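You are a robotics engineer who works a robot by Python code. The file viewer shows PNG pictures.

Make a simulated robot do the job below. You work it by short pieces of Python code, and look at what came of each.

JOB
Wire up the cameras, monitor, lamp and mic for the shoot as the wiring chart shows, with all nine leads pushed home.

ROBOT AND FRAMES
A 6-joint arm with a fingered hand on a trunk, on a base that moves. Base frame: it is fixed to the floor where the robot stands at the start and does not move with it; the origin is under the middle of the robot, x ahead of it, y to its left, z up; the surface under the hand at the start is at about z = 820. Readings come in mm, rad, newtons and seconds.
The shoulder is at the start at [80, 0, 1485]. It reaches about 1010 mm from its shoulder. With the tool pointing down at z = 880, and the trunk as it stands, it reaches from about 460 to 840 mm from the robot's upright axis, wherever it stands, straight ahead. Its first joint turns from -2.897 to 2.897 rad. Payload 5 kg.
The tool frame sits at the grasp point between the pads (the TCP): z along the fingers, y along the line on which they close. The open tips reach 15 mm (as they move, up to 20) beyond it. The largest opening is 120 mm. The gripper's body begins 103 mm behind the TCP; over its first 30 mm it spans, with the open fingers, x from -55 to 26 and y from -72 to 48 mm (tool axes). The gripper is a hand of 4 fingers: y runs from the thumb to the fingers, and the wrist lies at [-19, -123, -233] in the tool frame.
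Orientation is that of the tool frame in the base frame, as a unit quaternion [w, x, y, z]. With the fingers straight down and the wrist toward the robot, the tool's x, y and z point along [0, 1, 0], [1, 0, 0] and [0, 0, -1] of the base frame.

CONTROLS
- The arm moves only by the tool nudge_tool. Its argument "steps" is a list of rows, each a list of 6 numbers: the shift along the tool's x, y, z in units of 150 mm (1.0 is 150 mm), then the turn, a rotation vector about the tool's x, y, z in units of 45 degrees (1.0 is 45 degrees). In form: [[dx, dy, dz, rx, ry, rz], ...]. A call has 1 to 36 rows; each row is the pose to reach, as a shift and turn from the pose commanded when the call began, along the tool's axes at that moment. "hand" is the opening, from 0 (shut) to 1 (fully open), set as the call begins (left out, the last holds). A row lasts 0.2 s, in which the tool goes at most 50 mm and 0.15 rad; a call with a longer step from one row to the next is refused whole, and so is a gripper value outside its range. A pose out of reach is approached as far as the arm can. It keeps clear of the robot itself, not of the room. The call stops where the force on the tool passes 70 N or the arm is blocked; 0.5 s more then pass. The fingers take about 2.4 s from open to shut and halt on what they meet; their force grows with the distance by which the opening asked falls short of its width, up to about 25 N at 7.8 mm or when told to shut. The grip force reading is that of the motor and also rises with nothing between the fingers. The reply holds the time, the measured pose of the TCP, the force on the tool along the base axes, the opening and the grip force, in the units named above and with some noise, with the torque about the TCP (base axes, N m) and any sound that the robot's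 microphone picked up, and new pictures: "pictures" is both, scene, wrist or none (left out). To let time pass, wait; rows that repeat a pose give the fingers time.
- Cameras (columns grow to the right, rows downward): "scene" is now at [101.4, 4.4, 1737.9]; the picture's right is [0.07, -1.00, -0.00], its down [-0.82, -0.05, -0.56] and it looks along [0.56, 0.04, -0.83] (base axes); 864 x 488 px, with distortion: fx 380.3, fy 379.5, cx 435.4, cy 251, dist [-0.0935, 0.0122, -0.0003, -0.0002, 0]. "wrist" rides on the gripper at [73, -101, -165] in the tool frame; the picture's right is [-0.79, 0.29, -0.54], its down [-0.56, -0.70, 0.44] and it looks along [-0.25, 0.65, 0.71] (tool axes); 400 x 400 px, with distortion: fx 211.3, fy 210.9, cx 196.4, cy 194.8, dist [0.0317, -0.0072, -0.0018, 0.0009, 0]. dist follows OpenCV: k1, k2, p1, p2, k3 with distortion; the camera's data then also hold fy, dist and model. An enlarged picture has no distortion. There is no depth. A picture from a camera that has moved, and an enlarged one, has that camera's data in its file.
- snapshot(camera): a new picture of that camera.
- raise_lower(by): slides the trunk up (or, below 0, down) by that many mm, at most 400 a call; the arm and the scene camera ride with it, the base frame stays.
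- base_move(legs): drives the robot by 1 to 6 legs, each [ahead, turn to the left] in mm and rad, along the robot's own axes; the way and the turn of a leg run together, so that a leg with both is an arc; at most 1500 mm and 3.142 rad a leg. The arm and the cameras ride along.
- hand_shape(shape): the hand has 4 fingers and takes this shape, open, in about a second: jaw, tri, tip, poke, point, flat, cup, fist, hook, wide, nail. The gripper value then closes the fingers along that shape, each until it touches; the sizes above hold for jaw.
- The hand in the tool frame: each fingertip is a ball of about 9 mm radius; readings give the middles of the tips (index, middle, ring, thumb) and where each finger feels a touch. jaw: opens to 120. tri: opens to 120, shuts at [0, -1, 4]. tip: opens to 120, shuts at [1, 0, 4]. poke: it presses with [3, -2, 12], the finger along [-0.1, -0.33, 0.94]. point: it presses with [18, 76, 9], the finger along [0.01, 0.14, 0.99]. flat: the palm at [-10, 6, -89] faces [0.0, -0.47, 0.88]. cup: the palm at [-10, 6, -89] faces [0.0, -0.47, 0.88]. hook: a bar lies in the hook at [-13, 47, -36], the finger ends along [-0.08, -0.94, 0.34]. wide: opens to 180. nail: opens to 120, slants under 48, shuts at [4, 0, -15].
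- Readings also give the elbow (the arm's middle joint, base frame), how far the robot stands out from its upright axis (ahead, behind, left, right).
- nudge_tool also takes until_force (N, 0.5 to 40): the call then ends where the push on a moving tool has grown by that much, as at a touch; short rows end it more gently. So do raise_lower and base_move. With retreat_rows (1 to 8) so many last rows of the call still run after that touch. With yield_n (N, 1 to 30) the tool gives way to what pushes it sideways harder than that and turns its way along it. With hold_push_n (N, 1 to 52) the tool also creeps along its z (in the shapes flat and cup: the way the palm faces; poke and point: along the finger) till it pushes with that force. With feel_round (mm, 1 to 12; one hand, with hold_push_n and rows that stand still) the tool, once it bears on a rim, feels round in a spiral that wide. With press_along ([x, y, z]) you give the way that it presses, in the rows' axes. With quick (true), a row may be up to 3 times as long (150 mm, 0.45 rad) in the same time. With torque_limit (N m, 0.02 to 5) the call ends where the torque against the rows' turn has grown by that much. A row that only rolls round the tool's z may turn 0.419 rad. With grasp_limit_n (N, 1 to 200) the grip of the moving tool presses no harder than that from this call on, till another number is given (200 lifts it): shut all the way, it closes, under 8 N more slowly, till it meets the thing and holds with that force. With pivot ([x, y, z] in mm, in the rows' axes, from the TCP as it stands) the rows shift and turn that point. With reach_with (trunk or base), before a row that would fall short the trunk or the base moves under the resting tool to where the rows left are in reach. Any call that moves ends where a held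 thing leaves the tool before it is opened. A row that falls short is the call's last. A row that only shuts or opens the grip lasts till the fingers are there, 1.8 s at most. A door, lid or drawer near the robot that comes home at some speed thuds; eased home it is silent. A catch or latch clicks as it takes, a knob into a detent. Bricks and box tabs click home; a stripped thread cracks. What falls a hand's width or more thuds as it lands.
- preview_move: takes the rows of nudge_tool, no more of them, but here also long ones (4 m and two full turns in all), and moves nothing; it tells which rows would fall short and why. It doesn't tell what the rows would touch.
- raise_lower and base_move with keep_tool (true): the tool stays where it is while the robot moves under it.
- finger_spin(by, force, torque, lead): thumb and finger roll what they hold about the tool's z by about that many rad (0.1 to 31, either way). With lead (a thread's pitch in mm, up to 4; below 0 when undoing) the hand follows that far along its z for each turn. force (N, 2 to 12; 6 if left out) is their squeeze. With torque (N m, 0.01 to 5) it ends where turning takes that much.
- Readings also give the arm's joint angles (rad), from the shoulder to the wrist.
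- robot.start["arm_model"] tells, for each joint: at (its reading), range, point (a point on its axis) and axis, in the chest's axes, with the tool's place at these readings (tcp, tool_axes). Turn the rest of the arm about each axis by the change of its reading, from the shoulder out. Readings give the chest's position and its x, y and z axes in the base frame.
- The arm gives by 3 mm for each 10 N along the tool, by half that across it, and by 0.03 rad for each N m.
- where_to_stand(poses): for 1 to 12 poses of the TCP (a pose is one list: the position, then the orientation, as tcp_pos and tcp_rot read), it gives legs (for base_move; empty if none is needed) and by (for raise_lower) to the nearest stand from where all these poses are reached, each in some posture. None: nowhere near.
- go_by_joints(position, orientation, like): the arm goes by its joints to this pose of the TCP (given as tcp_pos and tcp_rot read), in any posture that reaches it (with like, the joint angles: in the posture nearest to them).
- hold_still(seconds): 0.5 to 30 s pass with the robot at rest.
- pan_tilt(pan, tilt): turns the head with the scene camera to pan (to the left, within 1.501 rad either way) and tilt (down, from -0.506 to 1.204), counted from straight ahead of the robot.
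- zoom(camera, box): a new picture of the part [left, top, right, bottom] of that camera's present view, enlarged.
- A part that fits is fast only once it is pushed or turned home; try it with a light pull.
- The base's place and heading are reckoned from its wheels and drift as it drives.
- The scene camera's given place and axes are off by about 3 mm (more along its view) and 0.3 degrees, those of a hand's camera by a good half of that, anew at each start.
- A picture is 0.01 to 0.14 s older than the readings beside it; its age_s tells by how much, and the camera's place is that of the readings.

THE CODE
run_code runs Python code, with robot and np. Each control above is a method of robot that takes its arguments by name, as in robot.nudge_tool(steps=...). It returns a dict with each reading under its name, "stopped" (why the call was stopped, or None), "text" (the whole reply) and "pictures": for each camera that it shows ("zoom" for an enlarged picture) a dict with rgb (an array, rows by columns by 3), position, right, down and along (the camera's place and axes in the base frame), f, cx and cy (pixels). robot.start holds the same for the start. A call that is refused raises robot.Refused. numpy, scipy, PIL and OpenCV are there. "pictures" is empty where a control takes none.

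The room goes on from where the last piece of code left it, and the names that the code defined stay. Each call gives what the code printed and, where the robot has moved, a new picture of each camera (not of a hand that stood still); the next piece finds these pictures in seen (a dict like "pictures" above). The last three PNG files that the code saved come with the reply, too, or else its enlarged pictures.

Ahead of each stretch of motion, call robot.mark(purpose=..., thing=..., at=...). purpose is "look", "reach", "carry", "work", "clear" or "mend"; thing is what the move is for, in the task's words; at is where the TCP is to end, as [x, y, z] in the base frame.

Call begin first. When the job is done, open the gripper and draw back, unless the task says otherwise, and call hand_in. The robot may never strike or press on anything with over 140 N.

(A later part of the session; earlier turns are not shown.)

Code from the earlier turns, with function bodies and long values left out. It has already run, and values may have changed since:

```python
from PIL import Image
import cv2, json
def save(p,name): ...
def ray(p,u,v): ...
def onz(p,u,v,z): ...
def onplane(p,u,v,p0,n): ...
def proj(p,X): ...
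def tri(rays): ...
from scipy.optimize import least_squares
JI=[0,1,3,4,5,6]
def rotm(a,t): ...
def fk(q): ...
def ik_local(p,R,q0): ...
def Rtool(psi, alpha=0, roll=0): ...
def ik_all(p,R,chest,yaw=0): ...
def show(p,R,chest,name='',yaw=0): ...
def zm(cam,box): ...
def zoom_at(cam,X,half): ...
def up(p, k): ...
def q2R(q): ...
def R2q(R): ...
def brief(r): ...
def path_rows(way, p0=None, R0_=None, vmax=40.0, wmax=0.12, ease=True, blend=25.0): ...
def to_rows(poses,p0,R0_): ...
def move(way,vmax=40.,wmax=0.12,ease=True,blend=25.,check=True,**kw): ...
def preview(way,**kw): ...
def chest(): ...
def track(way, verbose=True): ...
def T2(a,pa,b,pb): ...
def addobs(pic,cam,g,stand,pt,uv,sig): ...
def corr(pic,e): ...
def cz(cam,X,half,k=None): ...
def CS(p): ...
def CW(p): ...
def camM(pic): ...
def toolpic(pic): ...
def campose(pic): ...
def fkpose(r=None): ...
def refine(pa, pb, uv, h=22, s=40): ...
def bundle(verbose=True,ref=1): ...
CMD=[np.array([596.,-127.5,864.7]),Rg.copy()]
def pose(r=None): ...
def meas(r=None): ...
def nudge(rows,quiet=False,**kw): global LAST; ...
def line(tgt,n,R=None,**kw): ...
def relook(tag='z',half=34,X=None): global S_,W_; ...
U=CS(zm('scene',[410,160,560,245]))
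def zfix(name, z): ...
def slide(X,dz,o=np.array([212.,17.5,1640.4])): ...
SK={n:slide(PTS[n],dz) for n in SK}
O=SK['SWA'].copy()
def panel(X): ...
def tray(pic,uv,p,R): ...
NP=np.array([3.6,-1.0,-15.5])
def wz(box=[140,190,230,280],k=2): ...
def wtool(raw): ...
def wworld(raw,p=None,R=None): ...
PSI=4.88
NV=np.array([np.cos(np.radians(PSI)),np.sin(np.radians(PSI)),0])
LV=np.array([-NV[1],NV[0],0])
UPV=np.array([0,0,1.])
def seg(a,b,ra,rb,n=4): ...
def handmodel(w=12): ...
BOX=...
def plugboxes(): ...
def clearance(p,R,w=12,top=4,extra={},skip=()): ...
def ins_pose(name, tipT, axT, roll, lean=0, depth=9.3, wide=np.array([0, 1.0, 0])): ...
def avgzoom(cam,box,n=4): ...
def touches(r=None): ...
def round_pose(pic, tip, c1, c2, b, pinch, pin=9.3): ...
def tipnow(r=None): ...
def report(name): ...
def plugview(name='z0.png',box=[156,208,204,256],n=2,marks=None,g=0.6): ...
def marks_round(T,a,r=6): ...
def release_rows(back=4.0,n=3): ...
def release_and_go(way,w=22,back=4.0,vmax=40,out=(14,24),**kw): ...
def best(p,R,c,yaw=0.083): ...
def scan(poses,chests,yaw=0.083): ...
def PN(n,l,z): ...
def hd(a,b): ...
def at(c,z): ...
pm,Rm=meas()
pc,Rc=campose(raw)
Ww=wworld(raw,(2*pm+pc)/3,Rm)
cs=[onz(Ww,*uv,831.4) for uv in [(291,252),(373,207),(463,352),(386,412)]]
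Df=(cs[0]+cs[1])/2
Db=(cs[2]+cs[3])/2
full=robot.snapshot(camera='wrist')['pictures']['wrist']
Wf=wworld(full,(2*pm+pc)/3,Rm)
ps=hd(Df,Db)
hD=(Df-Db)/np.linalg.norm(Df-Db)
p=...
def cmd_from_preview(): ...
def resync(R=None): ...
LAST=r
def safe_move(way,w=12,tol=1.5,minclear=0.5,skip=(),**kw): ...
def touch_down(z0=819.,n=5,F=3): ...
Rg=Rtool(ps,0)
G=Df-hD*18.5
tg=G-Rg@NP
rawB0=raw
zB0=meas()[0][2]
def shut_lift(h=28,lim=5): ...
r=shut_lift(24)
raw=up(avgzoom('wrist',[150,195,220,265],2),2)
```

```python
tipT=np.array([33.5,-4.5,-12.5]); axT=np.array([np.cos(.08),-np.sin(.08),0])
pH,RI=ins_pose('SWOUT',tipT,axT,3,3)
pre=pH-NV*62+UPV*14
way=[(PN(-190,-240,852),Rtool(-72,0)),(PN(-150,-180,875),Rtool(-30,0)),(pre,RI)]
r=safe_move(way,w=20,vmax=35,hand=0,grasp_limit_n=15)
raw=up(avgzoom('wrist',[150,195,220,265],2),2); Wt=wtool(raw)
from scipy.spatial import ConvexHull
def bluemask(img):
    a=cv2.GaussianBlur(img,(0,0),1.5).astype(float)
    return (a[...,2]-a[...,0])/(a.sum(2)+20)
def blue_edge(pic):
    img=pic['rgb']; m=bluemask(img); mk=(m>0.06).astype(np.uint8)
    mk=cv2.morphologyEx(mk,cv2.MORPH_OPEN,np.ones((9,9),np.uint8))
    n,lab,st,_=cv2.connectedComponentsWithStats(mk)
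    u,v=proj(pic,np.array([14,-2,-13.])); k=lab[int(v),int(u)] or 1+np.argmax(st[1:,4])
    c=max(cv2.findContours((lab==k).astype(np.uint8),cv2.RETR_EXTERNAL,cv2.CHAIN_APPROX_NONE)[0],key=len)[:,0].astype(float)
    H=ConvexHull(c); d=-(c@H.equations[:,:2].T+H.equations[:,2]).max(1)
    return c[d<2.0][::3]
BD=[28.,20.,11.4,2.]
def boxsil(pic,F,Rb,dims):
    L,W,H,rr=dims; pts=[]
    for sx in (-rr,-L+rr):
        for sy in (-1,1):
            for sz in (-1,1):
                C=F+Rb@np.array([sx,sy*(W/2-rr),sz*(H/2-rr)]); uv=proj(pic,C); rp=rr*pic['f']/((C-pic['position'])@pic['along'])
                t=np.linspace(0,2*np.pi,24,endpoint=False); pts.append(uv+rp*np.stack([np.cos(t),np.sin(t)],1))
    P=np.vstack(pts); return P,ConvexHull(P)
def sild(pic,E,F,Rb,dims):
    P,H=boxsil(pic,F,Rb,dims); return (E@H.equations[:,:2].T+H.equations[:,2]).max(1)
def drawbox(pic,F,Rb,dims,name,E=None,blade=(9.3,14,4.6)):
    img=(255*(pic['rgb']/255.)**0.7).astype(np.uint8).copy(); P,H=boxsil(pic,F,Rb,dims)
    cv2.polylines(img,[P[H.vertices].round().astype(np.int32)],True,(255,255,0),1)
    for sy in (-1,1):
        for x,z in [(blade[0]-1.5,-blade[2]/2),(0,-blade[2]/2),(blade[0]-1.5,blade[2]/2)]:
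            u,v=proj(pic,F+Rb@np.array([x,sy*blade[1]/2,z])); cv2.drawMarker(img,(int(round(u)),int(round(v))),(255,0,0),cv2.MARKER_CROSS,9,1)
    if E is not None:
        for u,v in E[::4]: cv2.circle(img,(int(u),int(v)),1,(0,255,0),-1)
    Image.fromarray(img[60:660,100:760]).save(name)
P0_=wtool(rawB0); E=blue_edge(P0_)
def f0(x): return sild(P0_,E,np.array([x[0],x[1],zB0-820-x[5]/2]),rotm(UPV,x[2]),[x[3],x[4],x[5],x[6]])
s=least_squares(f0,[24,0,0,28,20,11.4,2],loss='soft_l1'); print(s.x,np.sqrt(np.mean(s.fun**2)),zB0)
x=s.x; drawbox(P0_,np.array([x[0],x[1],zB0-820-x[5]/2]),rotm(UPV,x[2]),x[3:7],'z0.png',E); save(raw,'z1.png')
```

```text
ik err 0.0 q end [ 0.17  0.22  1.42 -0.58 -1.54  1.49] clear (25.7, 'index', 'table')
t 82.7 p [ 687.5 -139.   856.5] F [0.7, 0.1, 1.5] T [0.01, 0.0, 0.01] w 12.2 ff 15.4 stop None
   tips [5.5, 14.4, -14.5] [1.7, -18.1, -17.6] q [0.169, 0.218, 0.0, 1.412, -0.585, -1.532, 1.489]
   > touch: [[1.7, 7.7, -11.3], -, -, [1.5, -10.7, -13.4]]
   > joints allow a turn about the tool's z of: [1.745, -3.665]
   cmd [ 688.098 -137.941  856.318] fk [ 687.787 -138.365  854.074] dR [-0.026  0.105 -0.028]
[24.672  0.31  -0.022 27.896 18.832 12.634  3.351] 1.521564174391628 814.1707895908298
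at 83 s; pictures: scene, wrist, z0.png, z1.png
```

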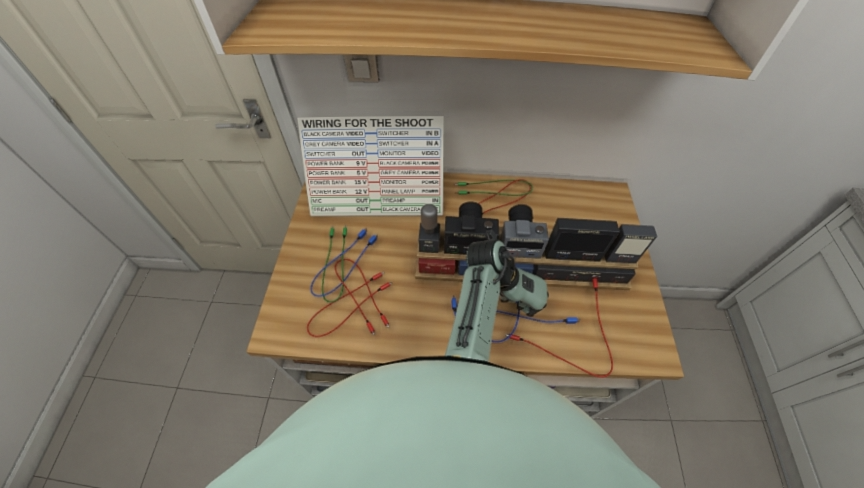

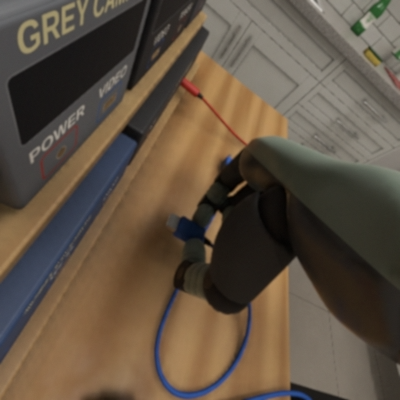

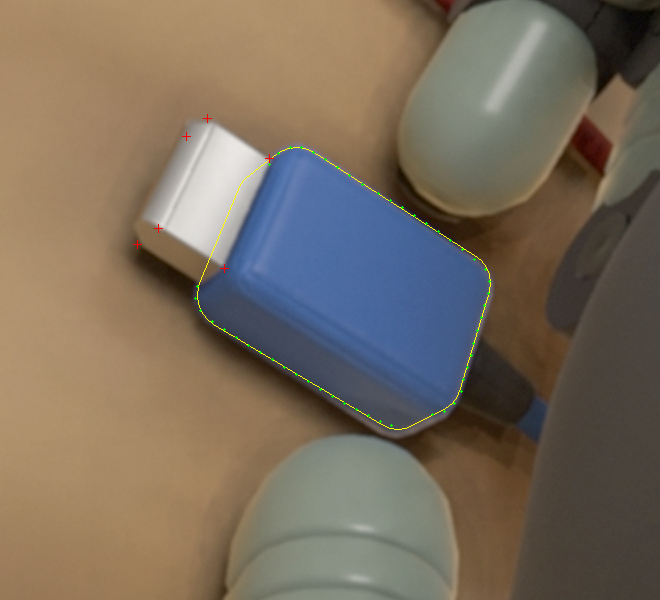

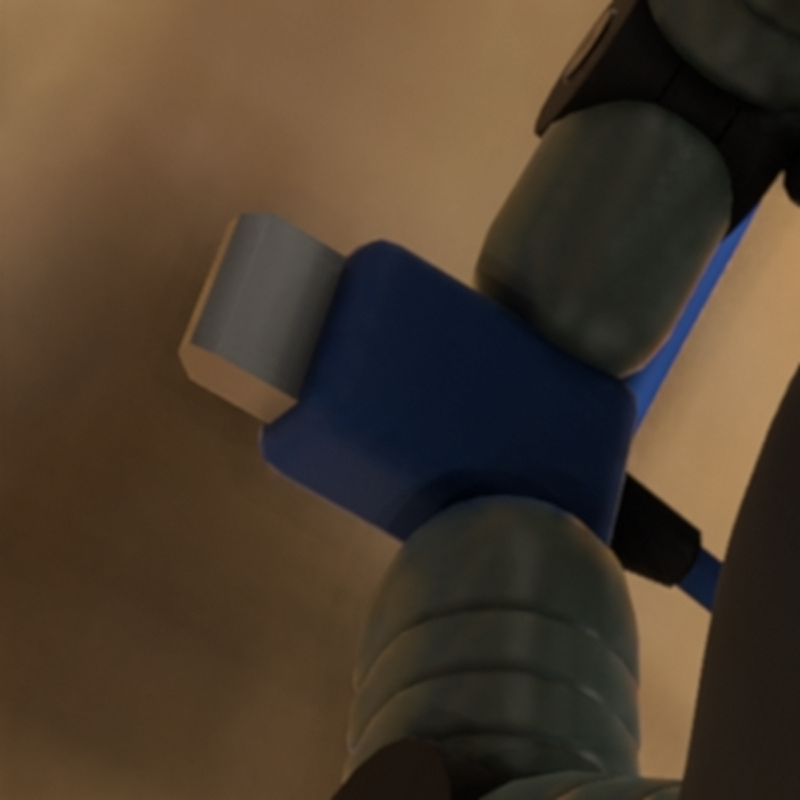

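```python
from scipy.ndimage import map_coordinates
def feat(img):
    a=cv2.GaussianBlur(img,(0,0),1.5).astype(float); return (a[...,2]-a[...,0])/(a.sum(2)+30), a
def snap_edges(pic,F,Rb,dims,rng=12):
    m,a=feat(pic['rgb']); P,H=boxsil(pic,F,Rb,dims); V=P[H.vertices]; out=[]
    for i in range(len(V)):
        A,B=V[i],V[(i+1)%len(V)]; L=np.linalg.norm(B-A); t=(B-A)/max(L,1e-6); nrm=np.array([t[1],-t[0]])
        if nrm@(A-V.mean(0))<0: nrm=-nrm
        for s in (np.arange(3,L,7) if L>6 else [L/2]):
            X=A+t*s; ss=np.arange(-rng-8,rng+8.1,0.5); pts=X+ss[:,None]*nrm
            v=map_coordinates(m,[pts[:,1],pts[:,0]],order=1,mode='nearest')
            if v[:8].mean()<0.0 or v[-8:].mean()>-0.12: continue   # inside must be blue, outside wood
            g=-np.gradient(v); k=16+np.argmax(g[16:-16]); out.append(pts[k])
    return np.array(out)
def blade_pts(b):
    Lb,Wb,Hb,cx,cz=b   # length, width, thickness, chamfer
    return dict(fr=(0,Wb/2,-Hb/2),nr=(0,-Wb/2,-Hb/2),fc=(Lb-cx,Wb/2,-Hb/2),nc=(Lb-cx,-Wb/2,-Hb/2),nt=(Lb,-Wb/2,-Hb/2+cz),nb=(Lb,-Wb/2,Hb/2-cz),nbc=(Lb-cx,-Wb/2,Hb/2),nbr=(0,-Wb/2,Hb/2),ft=(Lb,Wb/2,-Hb/2+cz))
def eul(x): return rotm(np.array([0,0,1.]),x[0])@rotm(np.array([0,-1.,0]),x[1])@rotm(np.array([1.,0,0]),x[2])
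m0=dict(fr=(369,219),nr=(324,327),fc=(313,183),nc=(268,290),nt=(243,279),nb=(236,291),ft=(289,183))
m1=dict(fr=(346,259),nr=(298,401),fc=(272,213),nc=(217,357),nt=(190,343),nb=(180,353),nbc=(190,378),nbr=(264,422),ft=(240,213))
x=np.r_[24.7,0.3,-0.02, 28,19.5,12,2.5, 9.3,14,4.6,2,1.3, 24,-3,-12.5,-0.08,0,0]
for it in range(3):
    E0=snap_edges(P0_,np.array([x[0],x[1],zB0+0.7-820-x[5]/2]),eul([x[2],0,0]),x[3:7]); E1=snap_edges(Wt,x[12:15],eul(x[15:18]),x[3:7],12 if it else 22)
    def f(x):
        F0=np.array([x[0],x[1],zB0+0.7-820-x[5]/2]); Ra=eul([x[2],0,0]); F1=x[12:15]; Rb=eul(x[15:18]); bp=blade_pts(x[7:12])
        o=[sild(P0_,E0,F0,Ra,x[3:7])/2,sild(Wt,E1,F1,Rb,x[3:7])/2]
        o+=[(proj(P0_,F0+Ra@bp[k])-v)/2 for k,v in m0.items()]+[(proj(Wt,F1+Rb@bp[k])-v)/2 for k,v in m1.items()]
        C=F1+Rb@np.array([-20.5,0,0]); o.append([(C[1]+1.6)/0.5])
        return np.concatenate(o)
    s=least_squares(f,x,loss='soft_l1'); x=s.x
print(len(E0),len(E1),'rms',np.sqrt(np.mean(s.fun**2)),'body',x[3:7],'blade',x[7:12],'F',x[12:15],'ypr',np.degrees(x[15:18]),'sd',np.degrees(np.sqrt(np.diag(np.linalg.inv(s.jac.T@s.jac)))[15:18]))
BD=x[3:7].copy(); BL=x[7:12].copy(); xB=x[12:18].copy()
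drawbox(Wt,x[12:15],eul(x[15:18]),BD,'z0.png',E1,(BL[0]-BL[3]+1.5,BL[1],BL[2]))
```

```text
97 69 rms 1.8338331015840221 body [28.269 20.153 11.758  3.124] blade [ 9.401 13.953  5.149  1.976  1.776] F [21.687  1.564 -4.841] ypr [-0.455  5.236  6.237] sd [0.521 0.958 1.431]
at 83 s; pictures: z0.png
```

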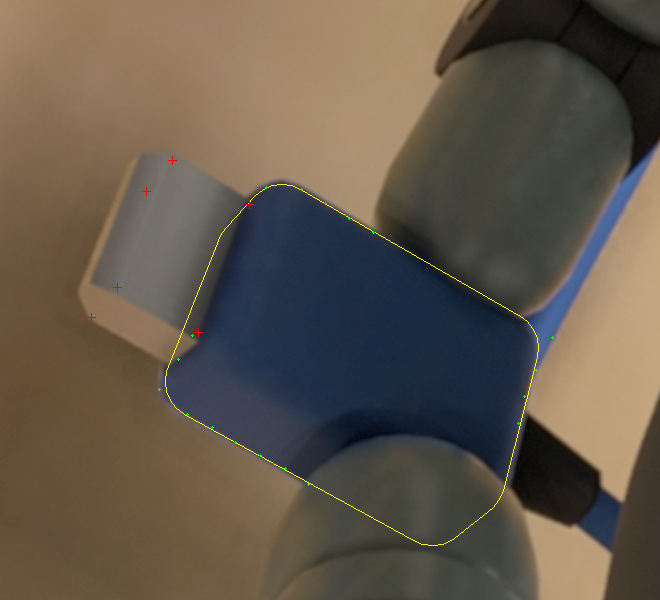

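```python
def clean(pic,E,F,Rb,marg=8):
    bp=np.array([proj(pic,F+Rb@np.array([a,b*7.,c*2.6])) for a in (0,9.4) for b in (-1,1) for c in (-1,1)]); H=ConvexHull(bp)
    d=(E@H.equations[:,:2].T+H.equations[:,2]).max(1); E=E[d>marg]
    rp=np.array([proj(pic,F+Rb@np.array([a,b*3.5,c*3.5])) for a in (-28,-37) for b in (-1,1) for c in (-1,1)]); H=ConvexHull(rp)
    return E
x=np.r_[24.7,0.3,-0.02, 28,20,12,2.5, 9.4,14,5,2,1.6, 24.5,-3,-11.5,-0.07,0,0]
# hand-picked outline points (top edge, rear edge, lower edge, corners)
L0=np.array([(420,214),(480,254),(540,294),(578,319),(590,362),(575,410),(560,457),(520,485),(495,495),(470,488),(400,441),(330,394),(297,368),(295,352),(395,206)],float)
L1=np.array([(410,250),(450,273),(470,285),(610,373),(635,410),(626,465),(612,535),(395,537),(340,507),(290,479),(263,450),(263,432),(380,240),(358,248)],float)
def f(x):
    F0=np.array([x[0],x[1],zB0+0.7-820-x[5]/2]); Ra=eul([x[2],0,0]); F1=x[12:15]; Rb=eul(x[15:18]); bp=blade_pts(x[7:12])
    o=[sild(P0_,L0,F0,Ra,x[3:7])/1.5,sild(Wt,L1,F1,Rb,x[3:7])/1.5]
    o+=[(proj(P0_,F0+Ra@bp[k])-v)/2 for k,v in m0.items()]+[(proj(Wt,F1+Rb@bp[k])-v)/2 for k,v in m1.items()]
    C=F1+Rb@np.array([-20.5,0,0]); o.append([(C[1]+1.6)/0.1])
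    return np.concatenate(o)
s=least_squares(f,x); x=s.x
print('rms',np.sqrt(np.mean(s.fun**2)),'on table',x[:3],'body',x[3:7],'blade',x[7:12],'F',x[12:15],'ypr',np.degrees(x[15:18]),'sd',np.degrees(np.sqrt(np.diag(np.linalg.inv(s.jac.T@s.jac)))[15:18]))
print(s.fun.round(1))
BD=x[3:7].copy(); BL=x[7:12].copy(); xB=x[12:18].copy()
drawbox(Wt,x[12:15],eul(x[15:18]),BD,'z0.png',None,(BL[0]-BL[3]+1.5,BL[1],BL[2]))
```

```text
rms 1.0737485374618294 on table [24.482  0.724 -0.003] body [28.382 19.335 12.828  3.575] blade [ 9.018 13.676  4.65   1.982  1.588] F [ 24.133  -2.646 -11.588] ypr [-3.002 -0.488  4.087] sd [0.387 0.602 0.9  ]
[ 0.7  0.6  0.5  0.8  0.3  0.3  0.4 -1.2  0.6  2.5  0.6 -1.2  0.9  0.8  1.1 -0.4  0.3  0.4 -1.3 -1.1 -0.1  0.7 -1.4 -0.8 -0.8 -0.5 -1.7  0.5  0.1  0.4  0.4
 -0.1 -0.6  0.6  0.1 -1.5 -0.8 -1.   2.2 -0.7 -1.1  1.1 -2.  -0.5 -0.2  0.1 -1.9 -0.2  0.8  1.8 -2.2 -0.8  2.6 -0.4  1.4  0.7 -0.8  2.1 -0.9  0.5 -1.1  0.3]
at 83 s; pictures: z0.png
```

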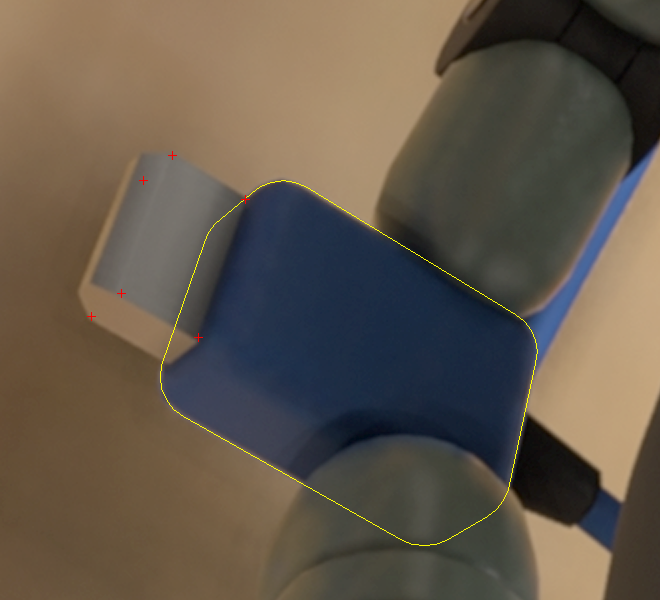

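```python
for nm,z0,bl,br,tl,rear,btn,btop in [('BC',1000.5,(313,232),(400,237),(355,207),(357,139),(481,222),(482,191)),('GC',993.5,(657,261),(745,266),(703,234),(697,168),(803,251),(807,218))]:
    a=panel(onz(U,*bl,z0)); b=panel(onz(U,*br,z0)); t=panel(onplane(U,*tl,O+NV*a[0],NV)); rr=panel(onz(U,*rear,t[2])); bf=panel(onz(U,*btn,z0)); bt=panel(onplane(U,*btop,O+NV*(bf[0]+11),NV))
    print(nm,a,b,t,rr,'btn',bf,bt)
```

```text
BC [  33.574   40.943 1000.5  ] [  33.182    6.278 1000.5  ] [  33.574   25.499 1016.151] [  70.564   24.981 1016.151] btn [  43.338  -26.166 1000.5  ] [  54.338  -26.025 1006.734]
GC [ 33.444 -96.981 993.5  ] [  33.087 -131.881  993.5  ] [  33.444 -111.567 1010.545] [  68.979 -112.135 1010.545] btn [  42.617 -155.893  993.5  ] [  53.617 -156.786 1000.991]
at 83 s; pictures: none, as the robot has not moved
```

```python
BOX['BChump']=([33,6,1000],[71,41,1017]); BOX['BCbtn']=([43,-37,1000],[66,-15,1007.5]); BOX['GChump']=([33,-132,990],[70,-97,1011]); BOX['GCbtn']=([42,-168,990],[65,-145,1001.5])
Rb=eul(xB[3:]); axT=Rb[:,0]; tipT=xB[:3]+axT*9.2; wideT=Rb[:,1]
def ins_pose(name,tipT,axT,roll,lean=0,depth=9.3,wide=np.array([0,1.,0]),yaw=0):
    a=axT/np.linalg.norm(axT); y=wide-a*(wide@a); y/=np.linalg.norm(y); Pf=np.stack([a,y,np.cross(a,y)],1)
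    Rw=rotm(UPV,np.radians(yaw))@rotm(-LV,np.radians(lean))@rotm(NV,np.radians(roll))@Rtool(PSI,0)
    R=Rw@Pf.T
    return SK[name]+NV*depth-R@tipT,R
for n in ('SWOUT','SWB','SWA'):
    for lean in (0,3,6,9):
        print(n,'lean',lean,[ (roll,clearance(*ins_pose(n,tipT,axT,roll,lean,wide=wideT),20,1)[0][::2]) for roll in (0,3,6,9)])
```

```text
SWOUT lean 0 [(0, (-5.5, 'BChump')), (3, (-5.7, 'BCbtn')), (6, (-0.5, 'BCbtn')), (9, (4.4, 'BCbtn'))]
SWOUT lean 3 [(0, (-5.5, 'BChump')), (3, (-3.4, 'BCbtn')), (6, (1.8, 'BCbtn')), (9, (6.7, 'BCbtn'))]
SWOUT lean 6 [(0, (-5.5, 'BChump')), (3, (-1.4, 'BCbtn')), (6, (3.8, 'BCbtn')), (9, (8.8, 'BCbtn'))]
SWOUT lean 9 [(0, (-5.4, 'BChump')), (3, (3.2, 'BCbtn')), (6, (8.0, 'BCbtn')), (9, (8.3, 'base'))]
SWB lean 0 [(0, (-5.3, 'BC')), (3, (-9.6, 'BChump')), (6, (-10.1, 'BChump')), (9, (-5.1, 'BChump'))]
SWB lean 3 [(0, (-3.0, 'BC')), (3, (-9.0, 'BChump')), (6, (-7.7, 'BChump')), (9, (-2.8, 'BChump'))]
SWB lean 6 [(0, (-1.3, 'BChump')), (3, (-8.1, 'BChump')), (6, (-5.9, 'BChump')), (9, (-1.0, 'BChump'))]
SWB lean 9 [(0, (-1.3, 'BChump')), (3, (-7.1, 'BChump')), (6, (-4.4, 'BChump')), (9, (0.6, 'BChump'))]
SWA lean 0 [(0, (-16.0, 'michead')), (3, (-16.0, 'michead')), (6, (-13.0, 'michead')), (9, (-4.2, 'michead'))]
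SWA lean 3 [(0, (-16.0, 'michead')), (3, (-16.0, 'michead')), (6, (-13.0, 'michead')), (9, (-4.2, 'michead'))]
SWA lean 6 [(0, (-16.0, 'michead')), (3, (-16.0, 'michead')), (6, (-13.0, 'michead')), (9, (-4.2, 'michead'))]
SWA lean 9 [(0, (-16.0, 'michead')), (3, (-16.0, 'michead')), (6, (-13.0, 'michead')), (9, (-4.2, 'michead'))]
at 83 s; pictures: none, as the robot has not moved
```

```python
def sockview(names,name='z0.png',half=45,g=0.55):
    full=robot.snapshot(camera='wrist')['pictures']['wrist']; Wf=wworld(full)
    U_=np.atleast_2d(proj(Wf,np.array([SK[n] for n in names]))); c=U_.mean(0); half=max(half,np.abs(U_-c).max()+20); c=np.clip(c,half,400-half)
    raw=up(avgzoom('wrist',[c[0]-half,c[1]-half,c[0]+half,c[1]+half],2),1.5); Ww=wworld(raw)
    img=(255*(raw['rgb']/255.)**g).astype(np.uint8).copy()
    for n in names:
        for d in (-8,0,8):
            u,v=proj(Ww,SK[n]+LV*d); cv2.circle(img,(int(round(u)),int(round(v))),1,(0,255,0),-1)
        print(n,proj(Ww,SK[n]).round(1))
    Image.fromarray(img).save(name); return Ww
Ww=sockview(['GCPOW','SWOUT'])
print(CMD[0],meas()[0],campose(raw)[0],cmd_from_preview().mean(0)-CMD[1]@np.mean(LAST['fingertips'],0))
```

```text
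GCPOW [148.4 154.9]
SWOUT [449.  447.4]
[ 688.098 -137.941  856.318] [ 687.644 -138.682  855.287] [ 687.15  -136.807  854.88 ] [ 688.07  -138.637  855.383]
at 83 s; pictures: scene, wrist, z0.png
```

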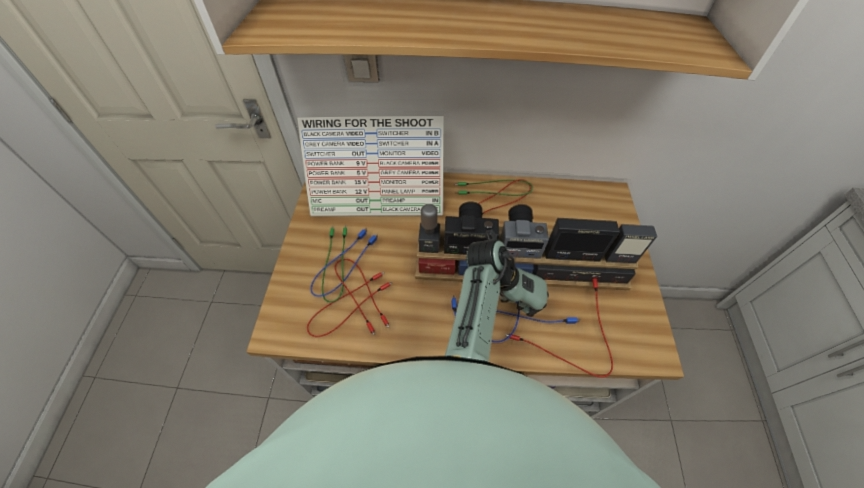

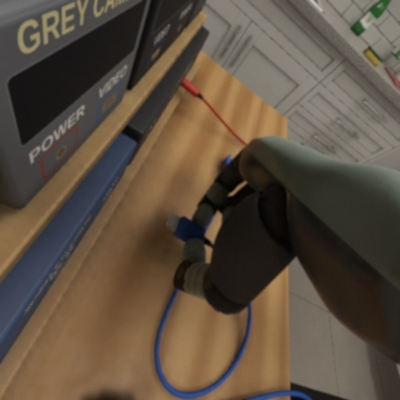

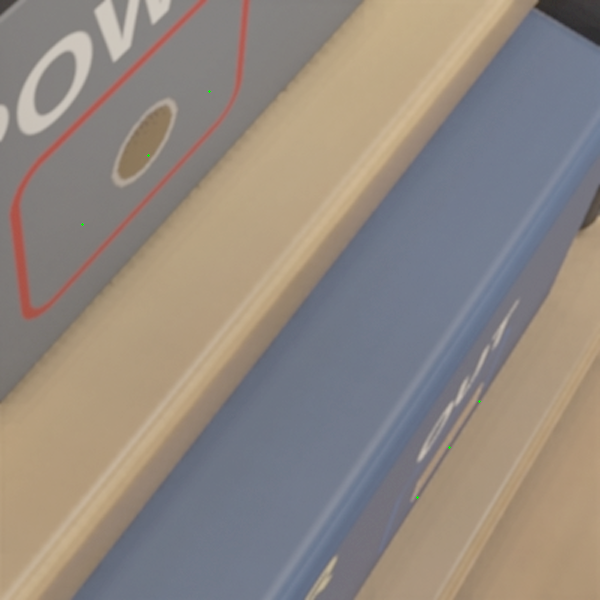

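```python
def fix_by_view(Ww,obs,p_est=None,sig=1.0):
    # shift of the hand that explains the seen sockets; Ww was built on the commanded pose
    d0=np.zeros(3) if p_est is None else p_est-CMD[0]
    def f(d):
        q=dict(Ww); q['position']=Ww['position']+d
        return np.concatenate([(proj(q,SK[n])-np.array(uv))/(Ww['f']*0.0018) for n,uv in obs.items()]+[(d-d0)/sig])
    s=least_squares(f,d0); print('shift',(np.array([NV,LV,UPV])@s.x).round(2),'res',s.fun.round(1)); return s.x
d=fix_by_view(Ww,dict(SWOUT=(447.5,441),GCPOW=(144.5,142.5)),np.array([687.7,-138.3,855.2]))
CMD[0]=CMD[0]+d
pH,RI=ins_pose('SWOUT',tipT,axT,4.5,8,wide=wideT)
print(clearance(pH+UPV*4,RI,20),clearance(pH-NV*6,RI,20))
r=safe_move([(pH-NV*35+UPV*2,RI),(pH-NV*14,RI)],w=20,vmax=25,blend=10,quiet=True); report('SWOUT')
robot.mark(purpose='work',thing='blue plug into switcher OUT',at=[float(x) for x in pH+UPV*4])
r=line(pH-NV*4.5,6,until_force=4); CMD[1]=RI.copy(); report('SWOUT')
P=plugview(box=[150,195,220,265],marks=[xB[:3]+Rb@np.array(v) for v in blade_pts(BL).values()])
```

```text
shift [-0.41  0.13 -1.17] res [ 0.2  0.1 -0.1 -0.  -0.   0.4 -0.1]
[(7.5, 'cam', 'BCbtn'), (10.2, 'cam', 'BChump'), (10.9, 'index', 'low'), (11.0, 'thumb', 'low')] [(7.0, 'cam', 'BCbtn'), (8.5, 'cam', 'BC'), (9.0, 'cam', 'BChump'), (13.6, 'index', 'base')]
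ik err 0.0 q end [ 0.14  0.29  1.24 -0.63 -1.38  1.6 ] clear (9.0, 'cam', 'BC')
   tip rel socket: meas [-5.4 -0.9  0.8] cmd [-4.7 -0.   0. ] F panel [-0.7 -0.6  0.1]
t 86.0 p [ 744.3 -133.8  842.1] F [-1.8, 0.0, -0.6] T [-0.01, -0.03, 0.07] w 12.6 ff 14.9 stop stopped in row 6: the force on the tool changed by as much as was asked; the commanded pose now lies on the row's line, as far along as the tool got
   tips [4.7, 14.4, -15.2] [1.7, -18.1, -17.6] q [0.14, 0.312, 0.0, 1.213, -0.628, -1.37, 1.604]
   > touch: [[2.5, 8.1, -12.0], -, -, [1.4, -11.0, -14.4]]
   > joints allow a turn about the tool's z of: [1.047, -3.142]
   > stopped in row 6: the force on the tool changed by as much as was asked; the commanded pose now lies on the row's line, as far along as the tool got
   cmd [ 744.521 -133.816  841.141] fk [ 744.741 -133.832  840.182] dR [0. 0. 0.]
   tip rel socket: meas [ 2.4 -0.6  0.6] cmd [ 2.4 -0.5  0.4] F panel [-1.8  0.2 -0.6]
at 86 s; pictures: scene, wrist, z0.png
```

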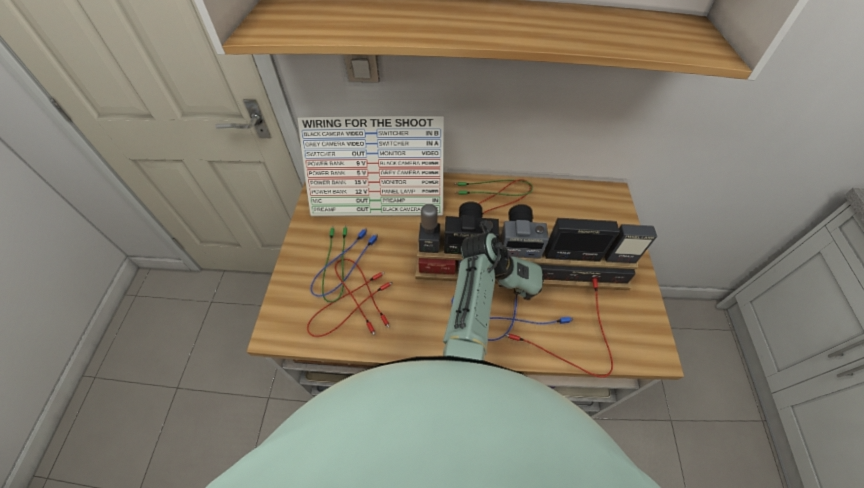

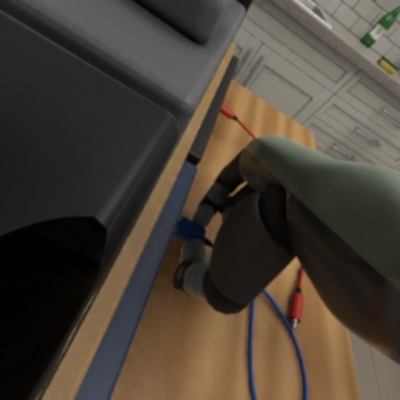

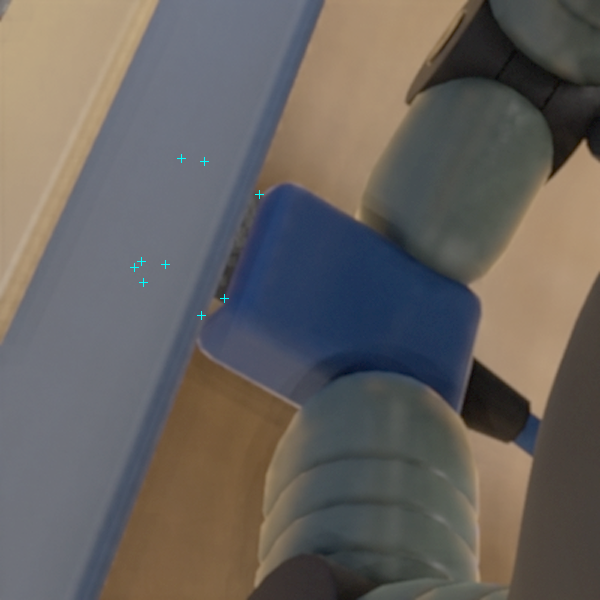

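```python
def push_home(name,dist=12.,lift=0.,side=0.,F=14,lim=25,n=8):
    p0,R0_=pose()
    poses=[(p0+NV*dist*k/n+(UPV*lift+LV*side)*min(1,k/(n*0.5)),R0_) for k in range(1,n+1)]
    r=nudge(to_rows(poses,p0,R0_),until_force=F,hand=0,grasp_limit_n=lim,quiet=True); CMD[1]=R0_
    print('push: stop',r['stopped'],'| heard',[l for l in r['text'].split('\n') if 'heard' in l],'w',r['width'],'ff',r['finger_force'],'touch',r.get('touch'),'T',r['ft_torque']); report(name); return r
r=push_home('SWOUT',12,3,0.3)
P=plugview(box=[150,195,220,265],marks=[xB[:3]+Rb@np.array(v) for v in blade_pts(BL).values()])
```

```text
push: stop stopped in row 8: the force on the tool changed by as much as was asked; the commanded pose now lies on the row's line, as far along as the tool got | heard [] w 11.9 ff 25.0 touch [[1.6, 8.5, -11.3], None, None, [1.3, -11.3, -15.8]] T [-0.09, -0.1, 0.02]
   tip rel socket: meas [ 6.5 -0.7  2.6] cmd [ 6.6 -0.7  2.4] F panel [-3.8  0.6  0.4]
at 88 s; pictures: scene, wrist, z0.png
```

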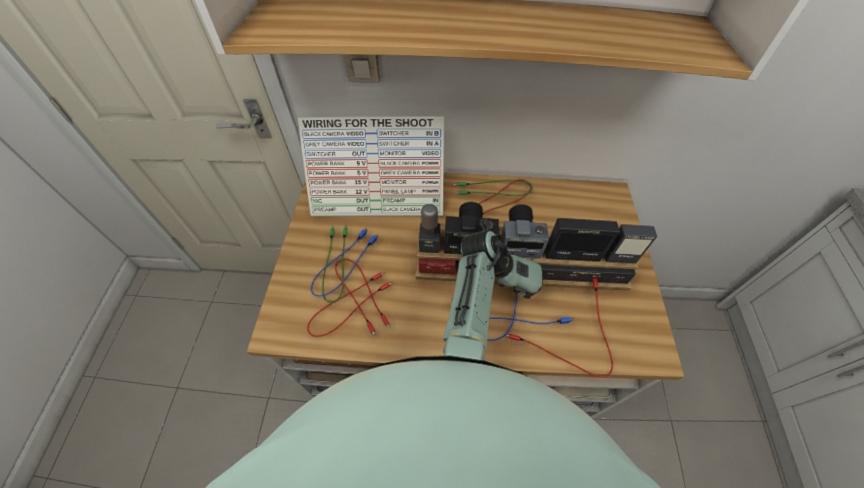

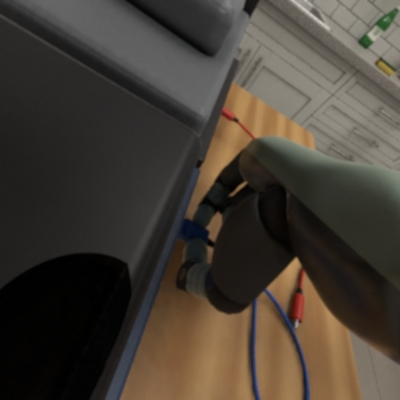

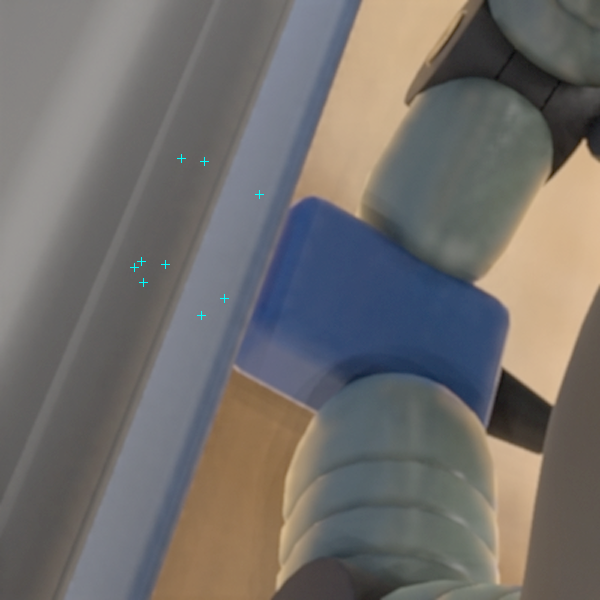

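```python
Pp=xB[:3]-axT*20.5; print(Pp)
def pinch_pose(name,Pp,back,roll,lean,depth,yaw=0):
    R=ins_pose(name,tipT,axT,roll,lean,wide=wideT,yaw=yaw)[1]
    return SK[name]+NV*(depth-back)-R@Pp,R
for roll in (0,1):
    for lean in (10,13,16,19):
        print(roll,lean,clearance(*pinch_pose('SWOUT',Pp,26.3,roll,lean,10.5),20,3))
print('pinch now',panel(CMD[0]+CMD[1]@Pp)-panel(SK['SWOUT']))
```

```text
[  3.662  -1.572 -11.413]
0 10 [(-3.9, 'cam', 'BChump'), (4.5, 'cam', 'BCbtn'), (5.9, 'cam', 'BC')]
0 13 [(-0.7, 'cam', 'BChump'), (6.9, 'thumb', 'low'), (7.2, 'index', 'low')]
0 16 [(5.9, 'cam', 'BChump'), (7.3, 'thumb', 'low'), (7.4, 'index', 'low')]
0 19 [(7.7, 'index', 'low'), (7.8, 'thumb', 'low'), (10.9, 'thumb', 'base')]
1 10 [(-0.5, 'cam', 'BChump'), (5.0, 'cam', 'BCbtn'), (6.6, 'thumb', 'low')]
1 13 [(2.5, 'cam', 'BChump'), (7.1, 'index', 'low'), (7.1, 'thumb', 'low')]
1 16 [(7.4, 'index', 'low'), (7.6, 'thumb', 'low'), (8.6, 'cam', 'BChump')]
1 19 [(7.6, 'index', 'low'), (8.0, 'thumb', 'low'), (11.3, 'thumb', 'base')]
pinch now [-22.801  -0.669  -1.736]
at 88 s; pictures: none, as the robot has not moved
```

```python
p0,R0_=pose(); c0=p0+R0_@Pp; c1=SK['SWOUT']-NV*23.3-LV*0.4
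poses=[]
for s_,ro,le in [(0.4,4.5,10.5),(0.8,3.5,13),(1,2,15),(1,0,16),(1,0,16)]:
    R=ins_pose('SWOUT',tipT,axT,ro,le,wide=wideT)[1]; poses.append((c0+(c1-c0)*s_-R@Pp,R))
r=nudge(to_rows(poses,p0,R0_),hand=0,grasp_limit_n=12)
RI=CMD[1].copy(); tip_old=tipT.copy(); tipT=Pp+RI.T@NV*26.3
report('SWOUT')
P=plugview(box=[150,195,220,265])
```

```text
t 89.6 p [ 750.9 -133.   845. ] F [-2.3, 1.9, -0.4] T [-0.04, 0.01, 0.04] w 11.8 ff 11.8 stop None
   tips [4.7, 14.4, -15.2] [3.7, -18.9, -15.5] q [0.106, 0.25, 0.0, 1.262, -0.721, -1.279, 1.747]
   > touch: [[2.3, 7.1, -12.8], -, -, [3.0, -12.9, -14.4]]
   > joints allow a turn about the tool's z of: [1.571, -4.189]
   cmd [ 749.858 -134.107  844.769] fk [ 751.554 -132.721  846.91 ] dR [ 0.077 -0.112  0.232]
   tip rel socket: meas [4.4 0.8 1.2] cmd [ 3.  -0.4  0. ] F panel [-2.1  2.1 -0.4]
at 90 s; pictures: scene, wrist, z0.png
```

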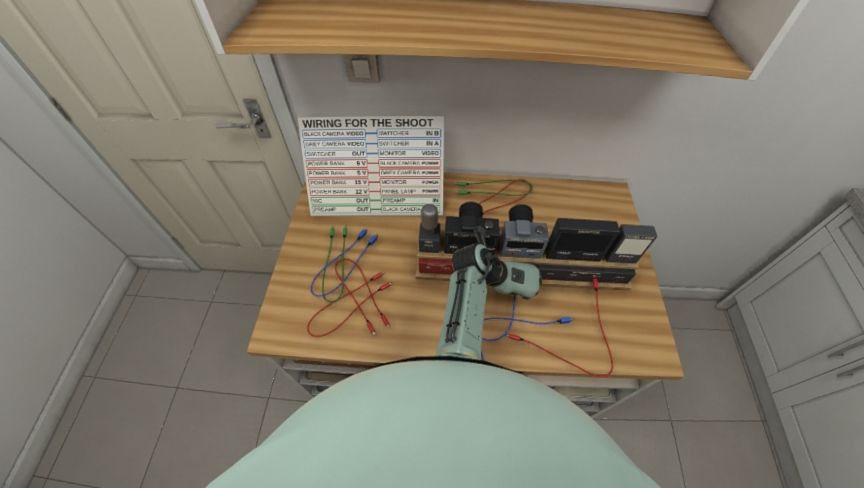

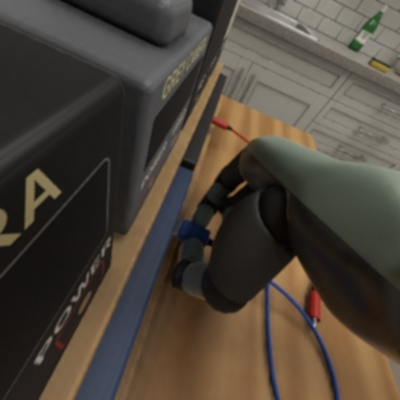

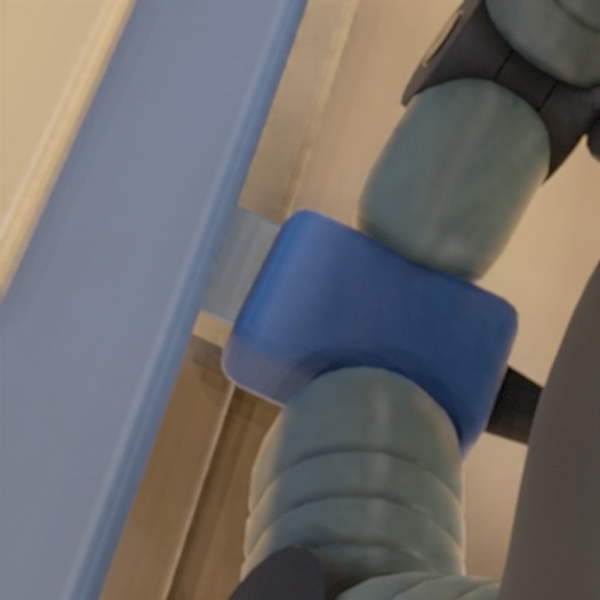

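```python
r=push_home('SWOUT',11,0,0.8,F=12)
P=plugview(box=[150,195,220,265])
```

```text
push: stop stopped in row 8: the force on the tool changed by as much as was asked; the commanded pose now lies on the row's line, as far along as the tool got | heard [] w 11.1 ff 25.1 touch [[6.6, 7.8, -11.8], None, None, [3.0, -11.4, -12.1]] T [0.07, -0.06, 0.01]
   tip rel socket: meas [ 6.8 -0.3  0.7] cmd [ 6.8 -0.2  0.6] F panel [-5.5 -1.5 -1.6]
at 92 s; pictures: scene, wrist, z0.png
```

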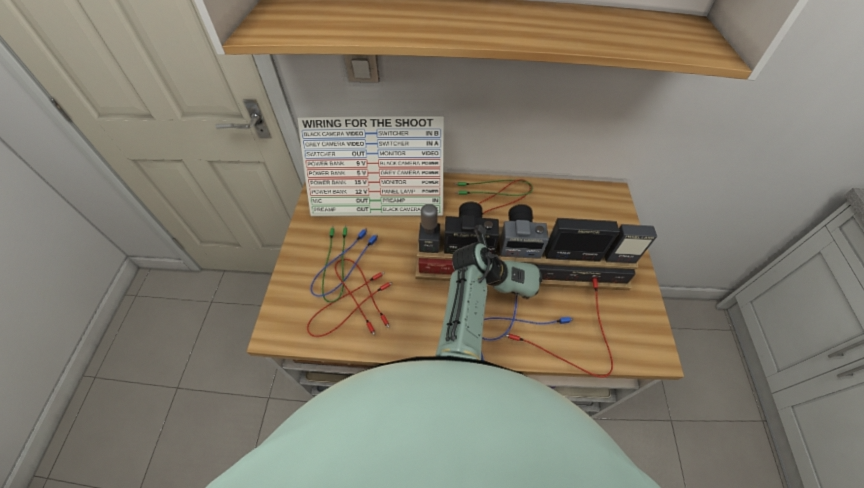

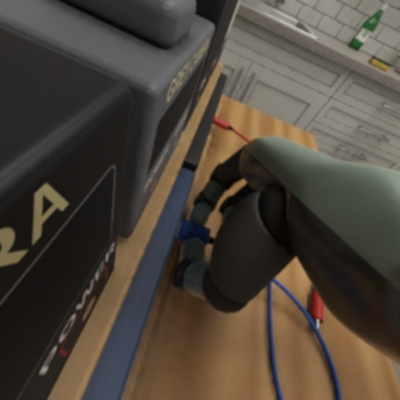

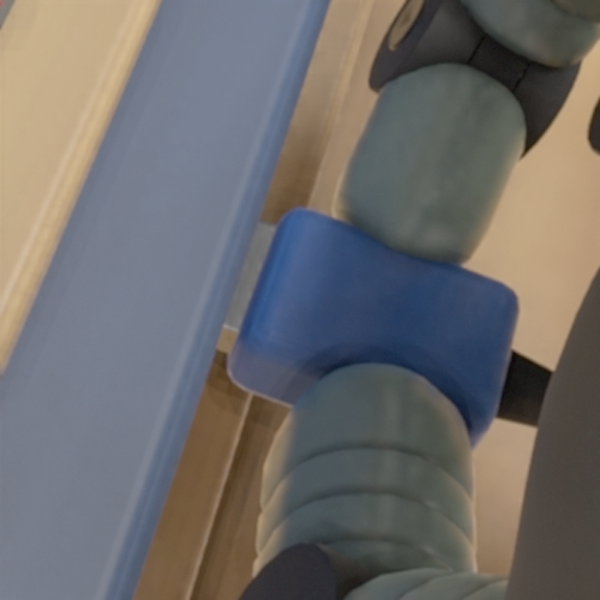

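```python
def press(name,N=15,rows=6,feel=None,lim=25):
    p0,R0_=pose(); kw=dict(hold_push_n=N,press_along=[float(v) for v in R0_.T@NV],hand=0,grasp_limit_n=lim)
    if feel: kw['feel_round']=feel
    r=nudge([[0,0,0,0,0,0]]*rows,quiet=True,**kw); CMD[1]=R0_
    known=('clock','tcp_pos','tcp_rot','contact_force','ft_torque','width','finger_force','shape','fingertips','joint','elbow','trunk travel','robot x','stands out','chest','head pan')
    print([l for l in r['text'].split('\n') if not l.startswith(known)],'T',r['ft_torque'],'w',r['width'],r['fingertips'][0],r['fingertips'][3]); report(name); return r
r=press('SWOUT',15,5)
P=plugview(box=[150,195,220,265])
```

```text
['mean force: [-11.73, -2.57, -1.31]', 'touch: [[5.0, 6.8, -12.7], -, -, [2.1, -10.0, -12.7]]'] T [0.08, -0.14, 0.01] w 11.1 [7.2, 14.7, -14.8] [3.0, -18.6, -15.4]
   tip rel socket: meas [ 6.8 -0.3  0.7] cmd [ 6.8 -0.2  0.7] F panel [-13.1  -1.   -0.8]
at 93 s; pictures: scene, wrist, z0.png
```

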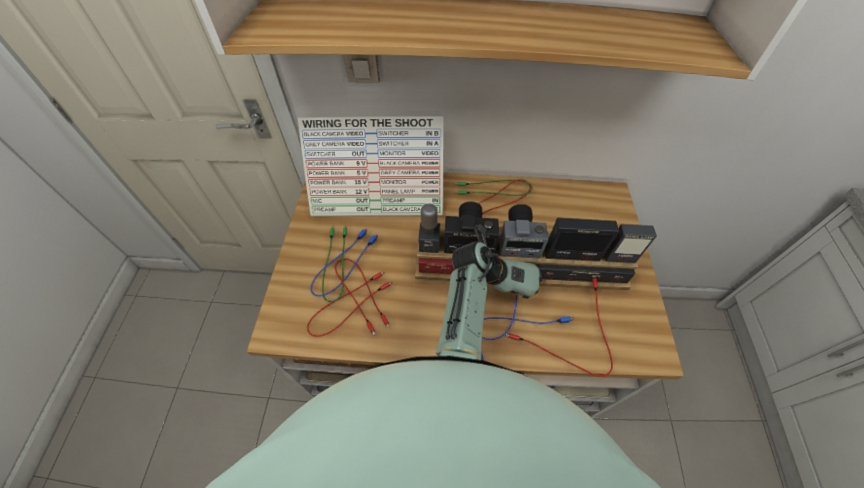

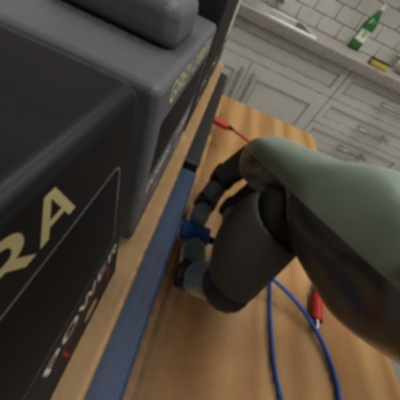

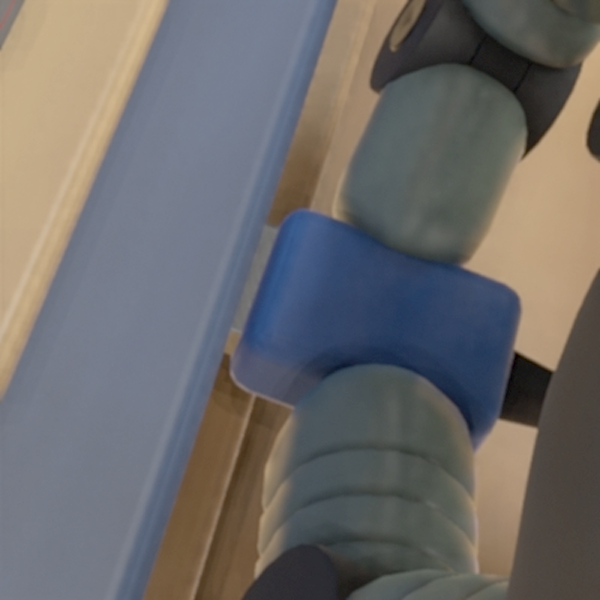

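```python
raw=up(avgzoom('wrist',[168,212,214,258],3),2); g=(255*(raw['rgb']/255.)**0.5).astype(np.uint8); Image.fromarray(g).save('z0.png')
Pw=dict(P); pm,Rm=meas(); Pw['position']=pm+Rm@P['position']
for k in ('right','down','along'): Pw[k]=Rm@P[k]
print('cam',panel(Pw['position']))
print('edge',panel(onz(Pw,337,0,890)),panel(onz(Pw,235,305,890)),panel(onz(Pw,137,600,890)))
print('root near top',panel(onz(Pw,244,334,858.9))-panel(SK['SWOUT']),'far',panel(onz(Pw,279,229,858.9))-panel(SK['SWOUT']))
print('rear',panel(onz(Pw,505,385,856.6))-panel(SK['SWOUT']))
```

```text
cam [  12.167  -12.922 1021.577]
edge [   0.384 -134.9    890.   ] [  0.549 -97.627 890.   ] [  0.622 -70.47  890.   ]
root near top [-4.12   5.71   2.256] far [-4.265 -8.298  2.256]
rear [-33.368  -1.273  -0.044]
at 93 s; pictures: z0.png
```

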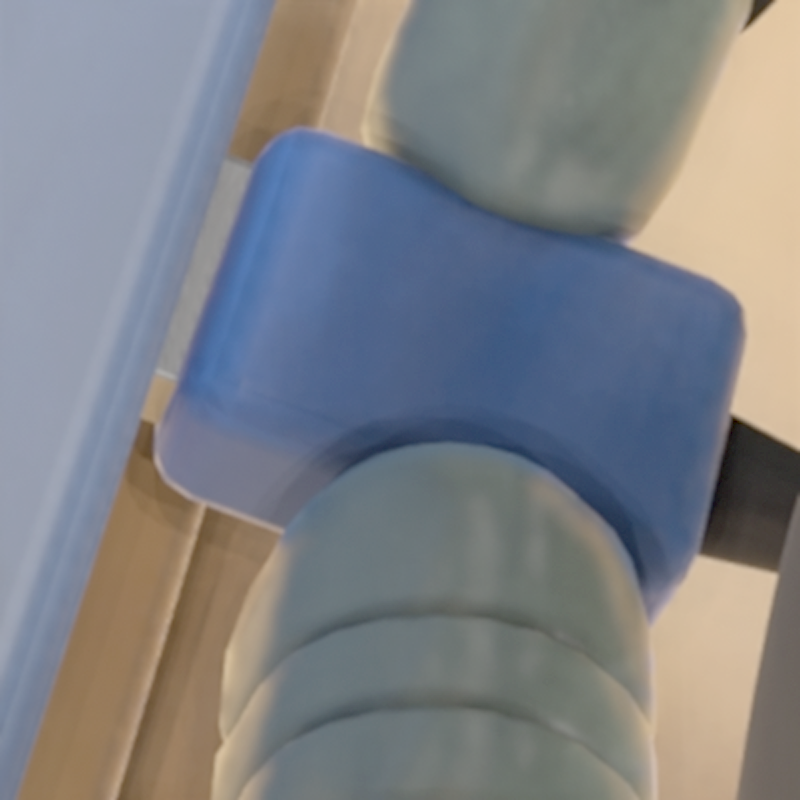

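```python
def press_w(name,N,wig,lim=25,piv=None):
    p0,R0_=pose(); piv=Pp if piv is None else piv; c=p0+R0_@piv; poses=[]
    for ro in wig:
        R=rotm(NV,np.radians(ro))@R0_; poses.append((c-R@piv,R))
    r=nudge(to_rows(poses,p0,R0_),quiet=True,hold_push_n=N,press_along=[float(v) for v in R0_.T@NV],hand=0,grasp_limit_n=lim); CMD[1]=poses[-1][1]
    known=('clock','tcp_pos','tcp_rot','contact_force','ft_torque','width','finger_force','shape','fingertips','joint','elbow','trunk travel','robot x','stands out','chest','head pan')
    print([l for l in r['text'].split('\n') if not l.startswith(known)],'T',r['ft_torque'],'w',r['width'],r['fingertips'][0],r['fingertips'][3]); report(name); return r
r=press_w('SWOUT',21,[0.7,1.4,2,2,2,2])
P=plugview(box=[150,195,220,265])
```

```text
['mean force: [-15.74, -3.99, -1.17]', 'touch: [[0.6, 8.7, -10.5], -, -, [-1.0, -9.7, -11.4]]', 'heard: snap'] T [0.02, -0.19, -0.01] w 10.2 [3.4, 14.8, -14.2] [0.1, -17.0, -15.7]
   tip rel socket: meas [14.3 -0.4  1. ] cmd [14.3 -0.2  1. ] F panel [-14.9  -2.9   1.7]
at 94 s; pictures: scene, wrist, z0.png
```

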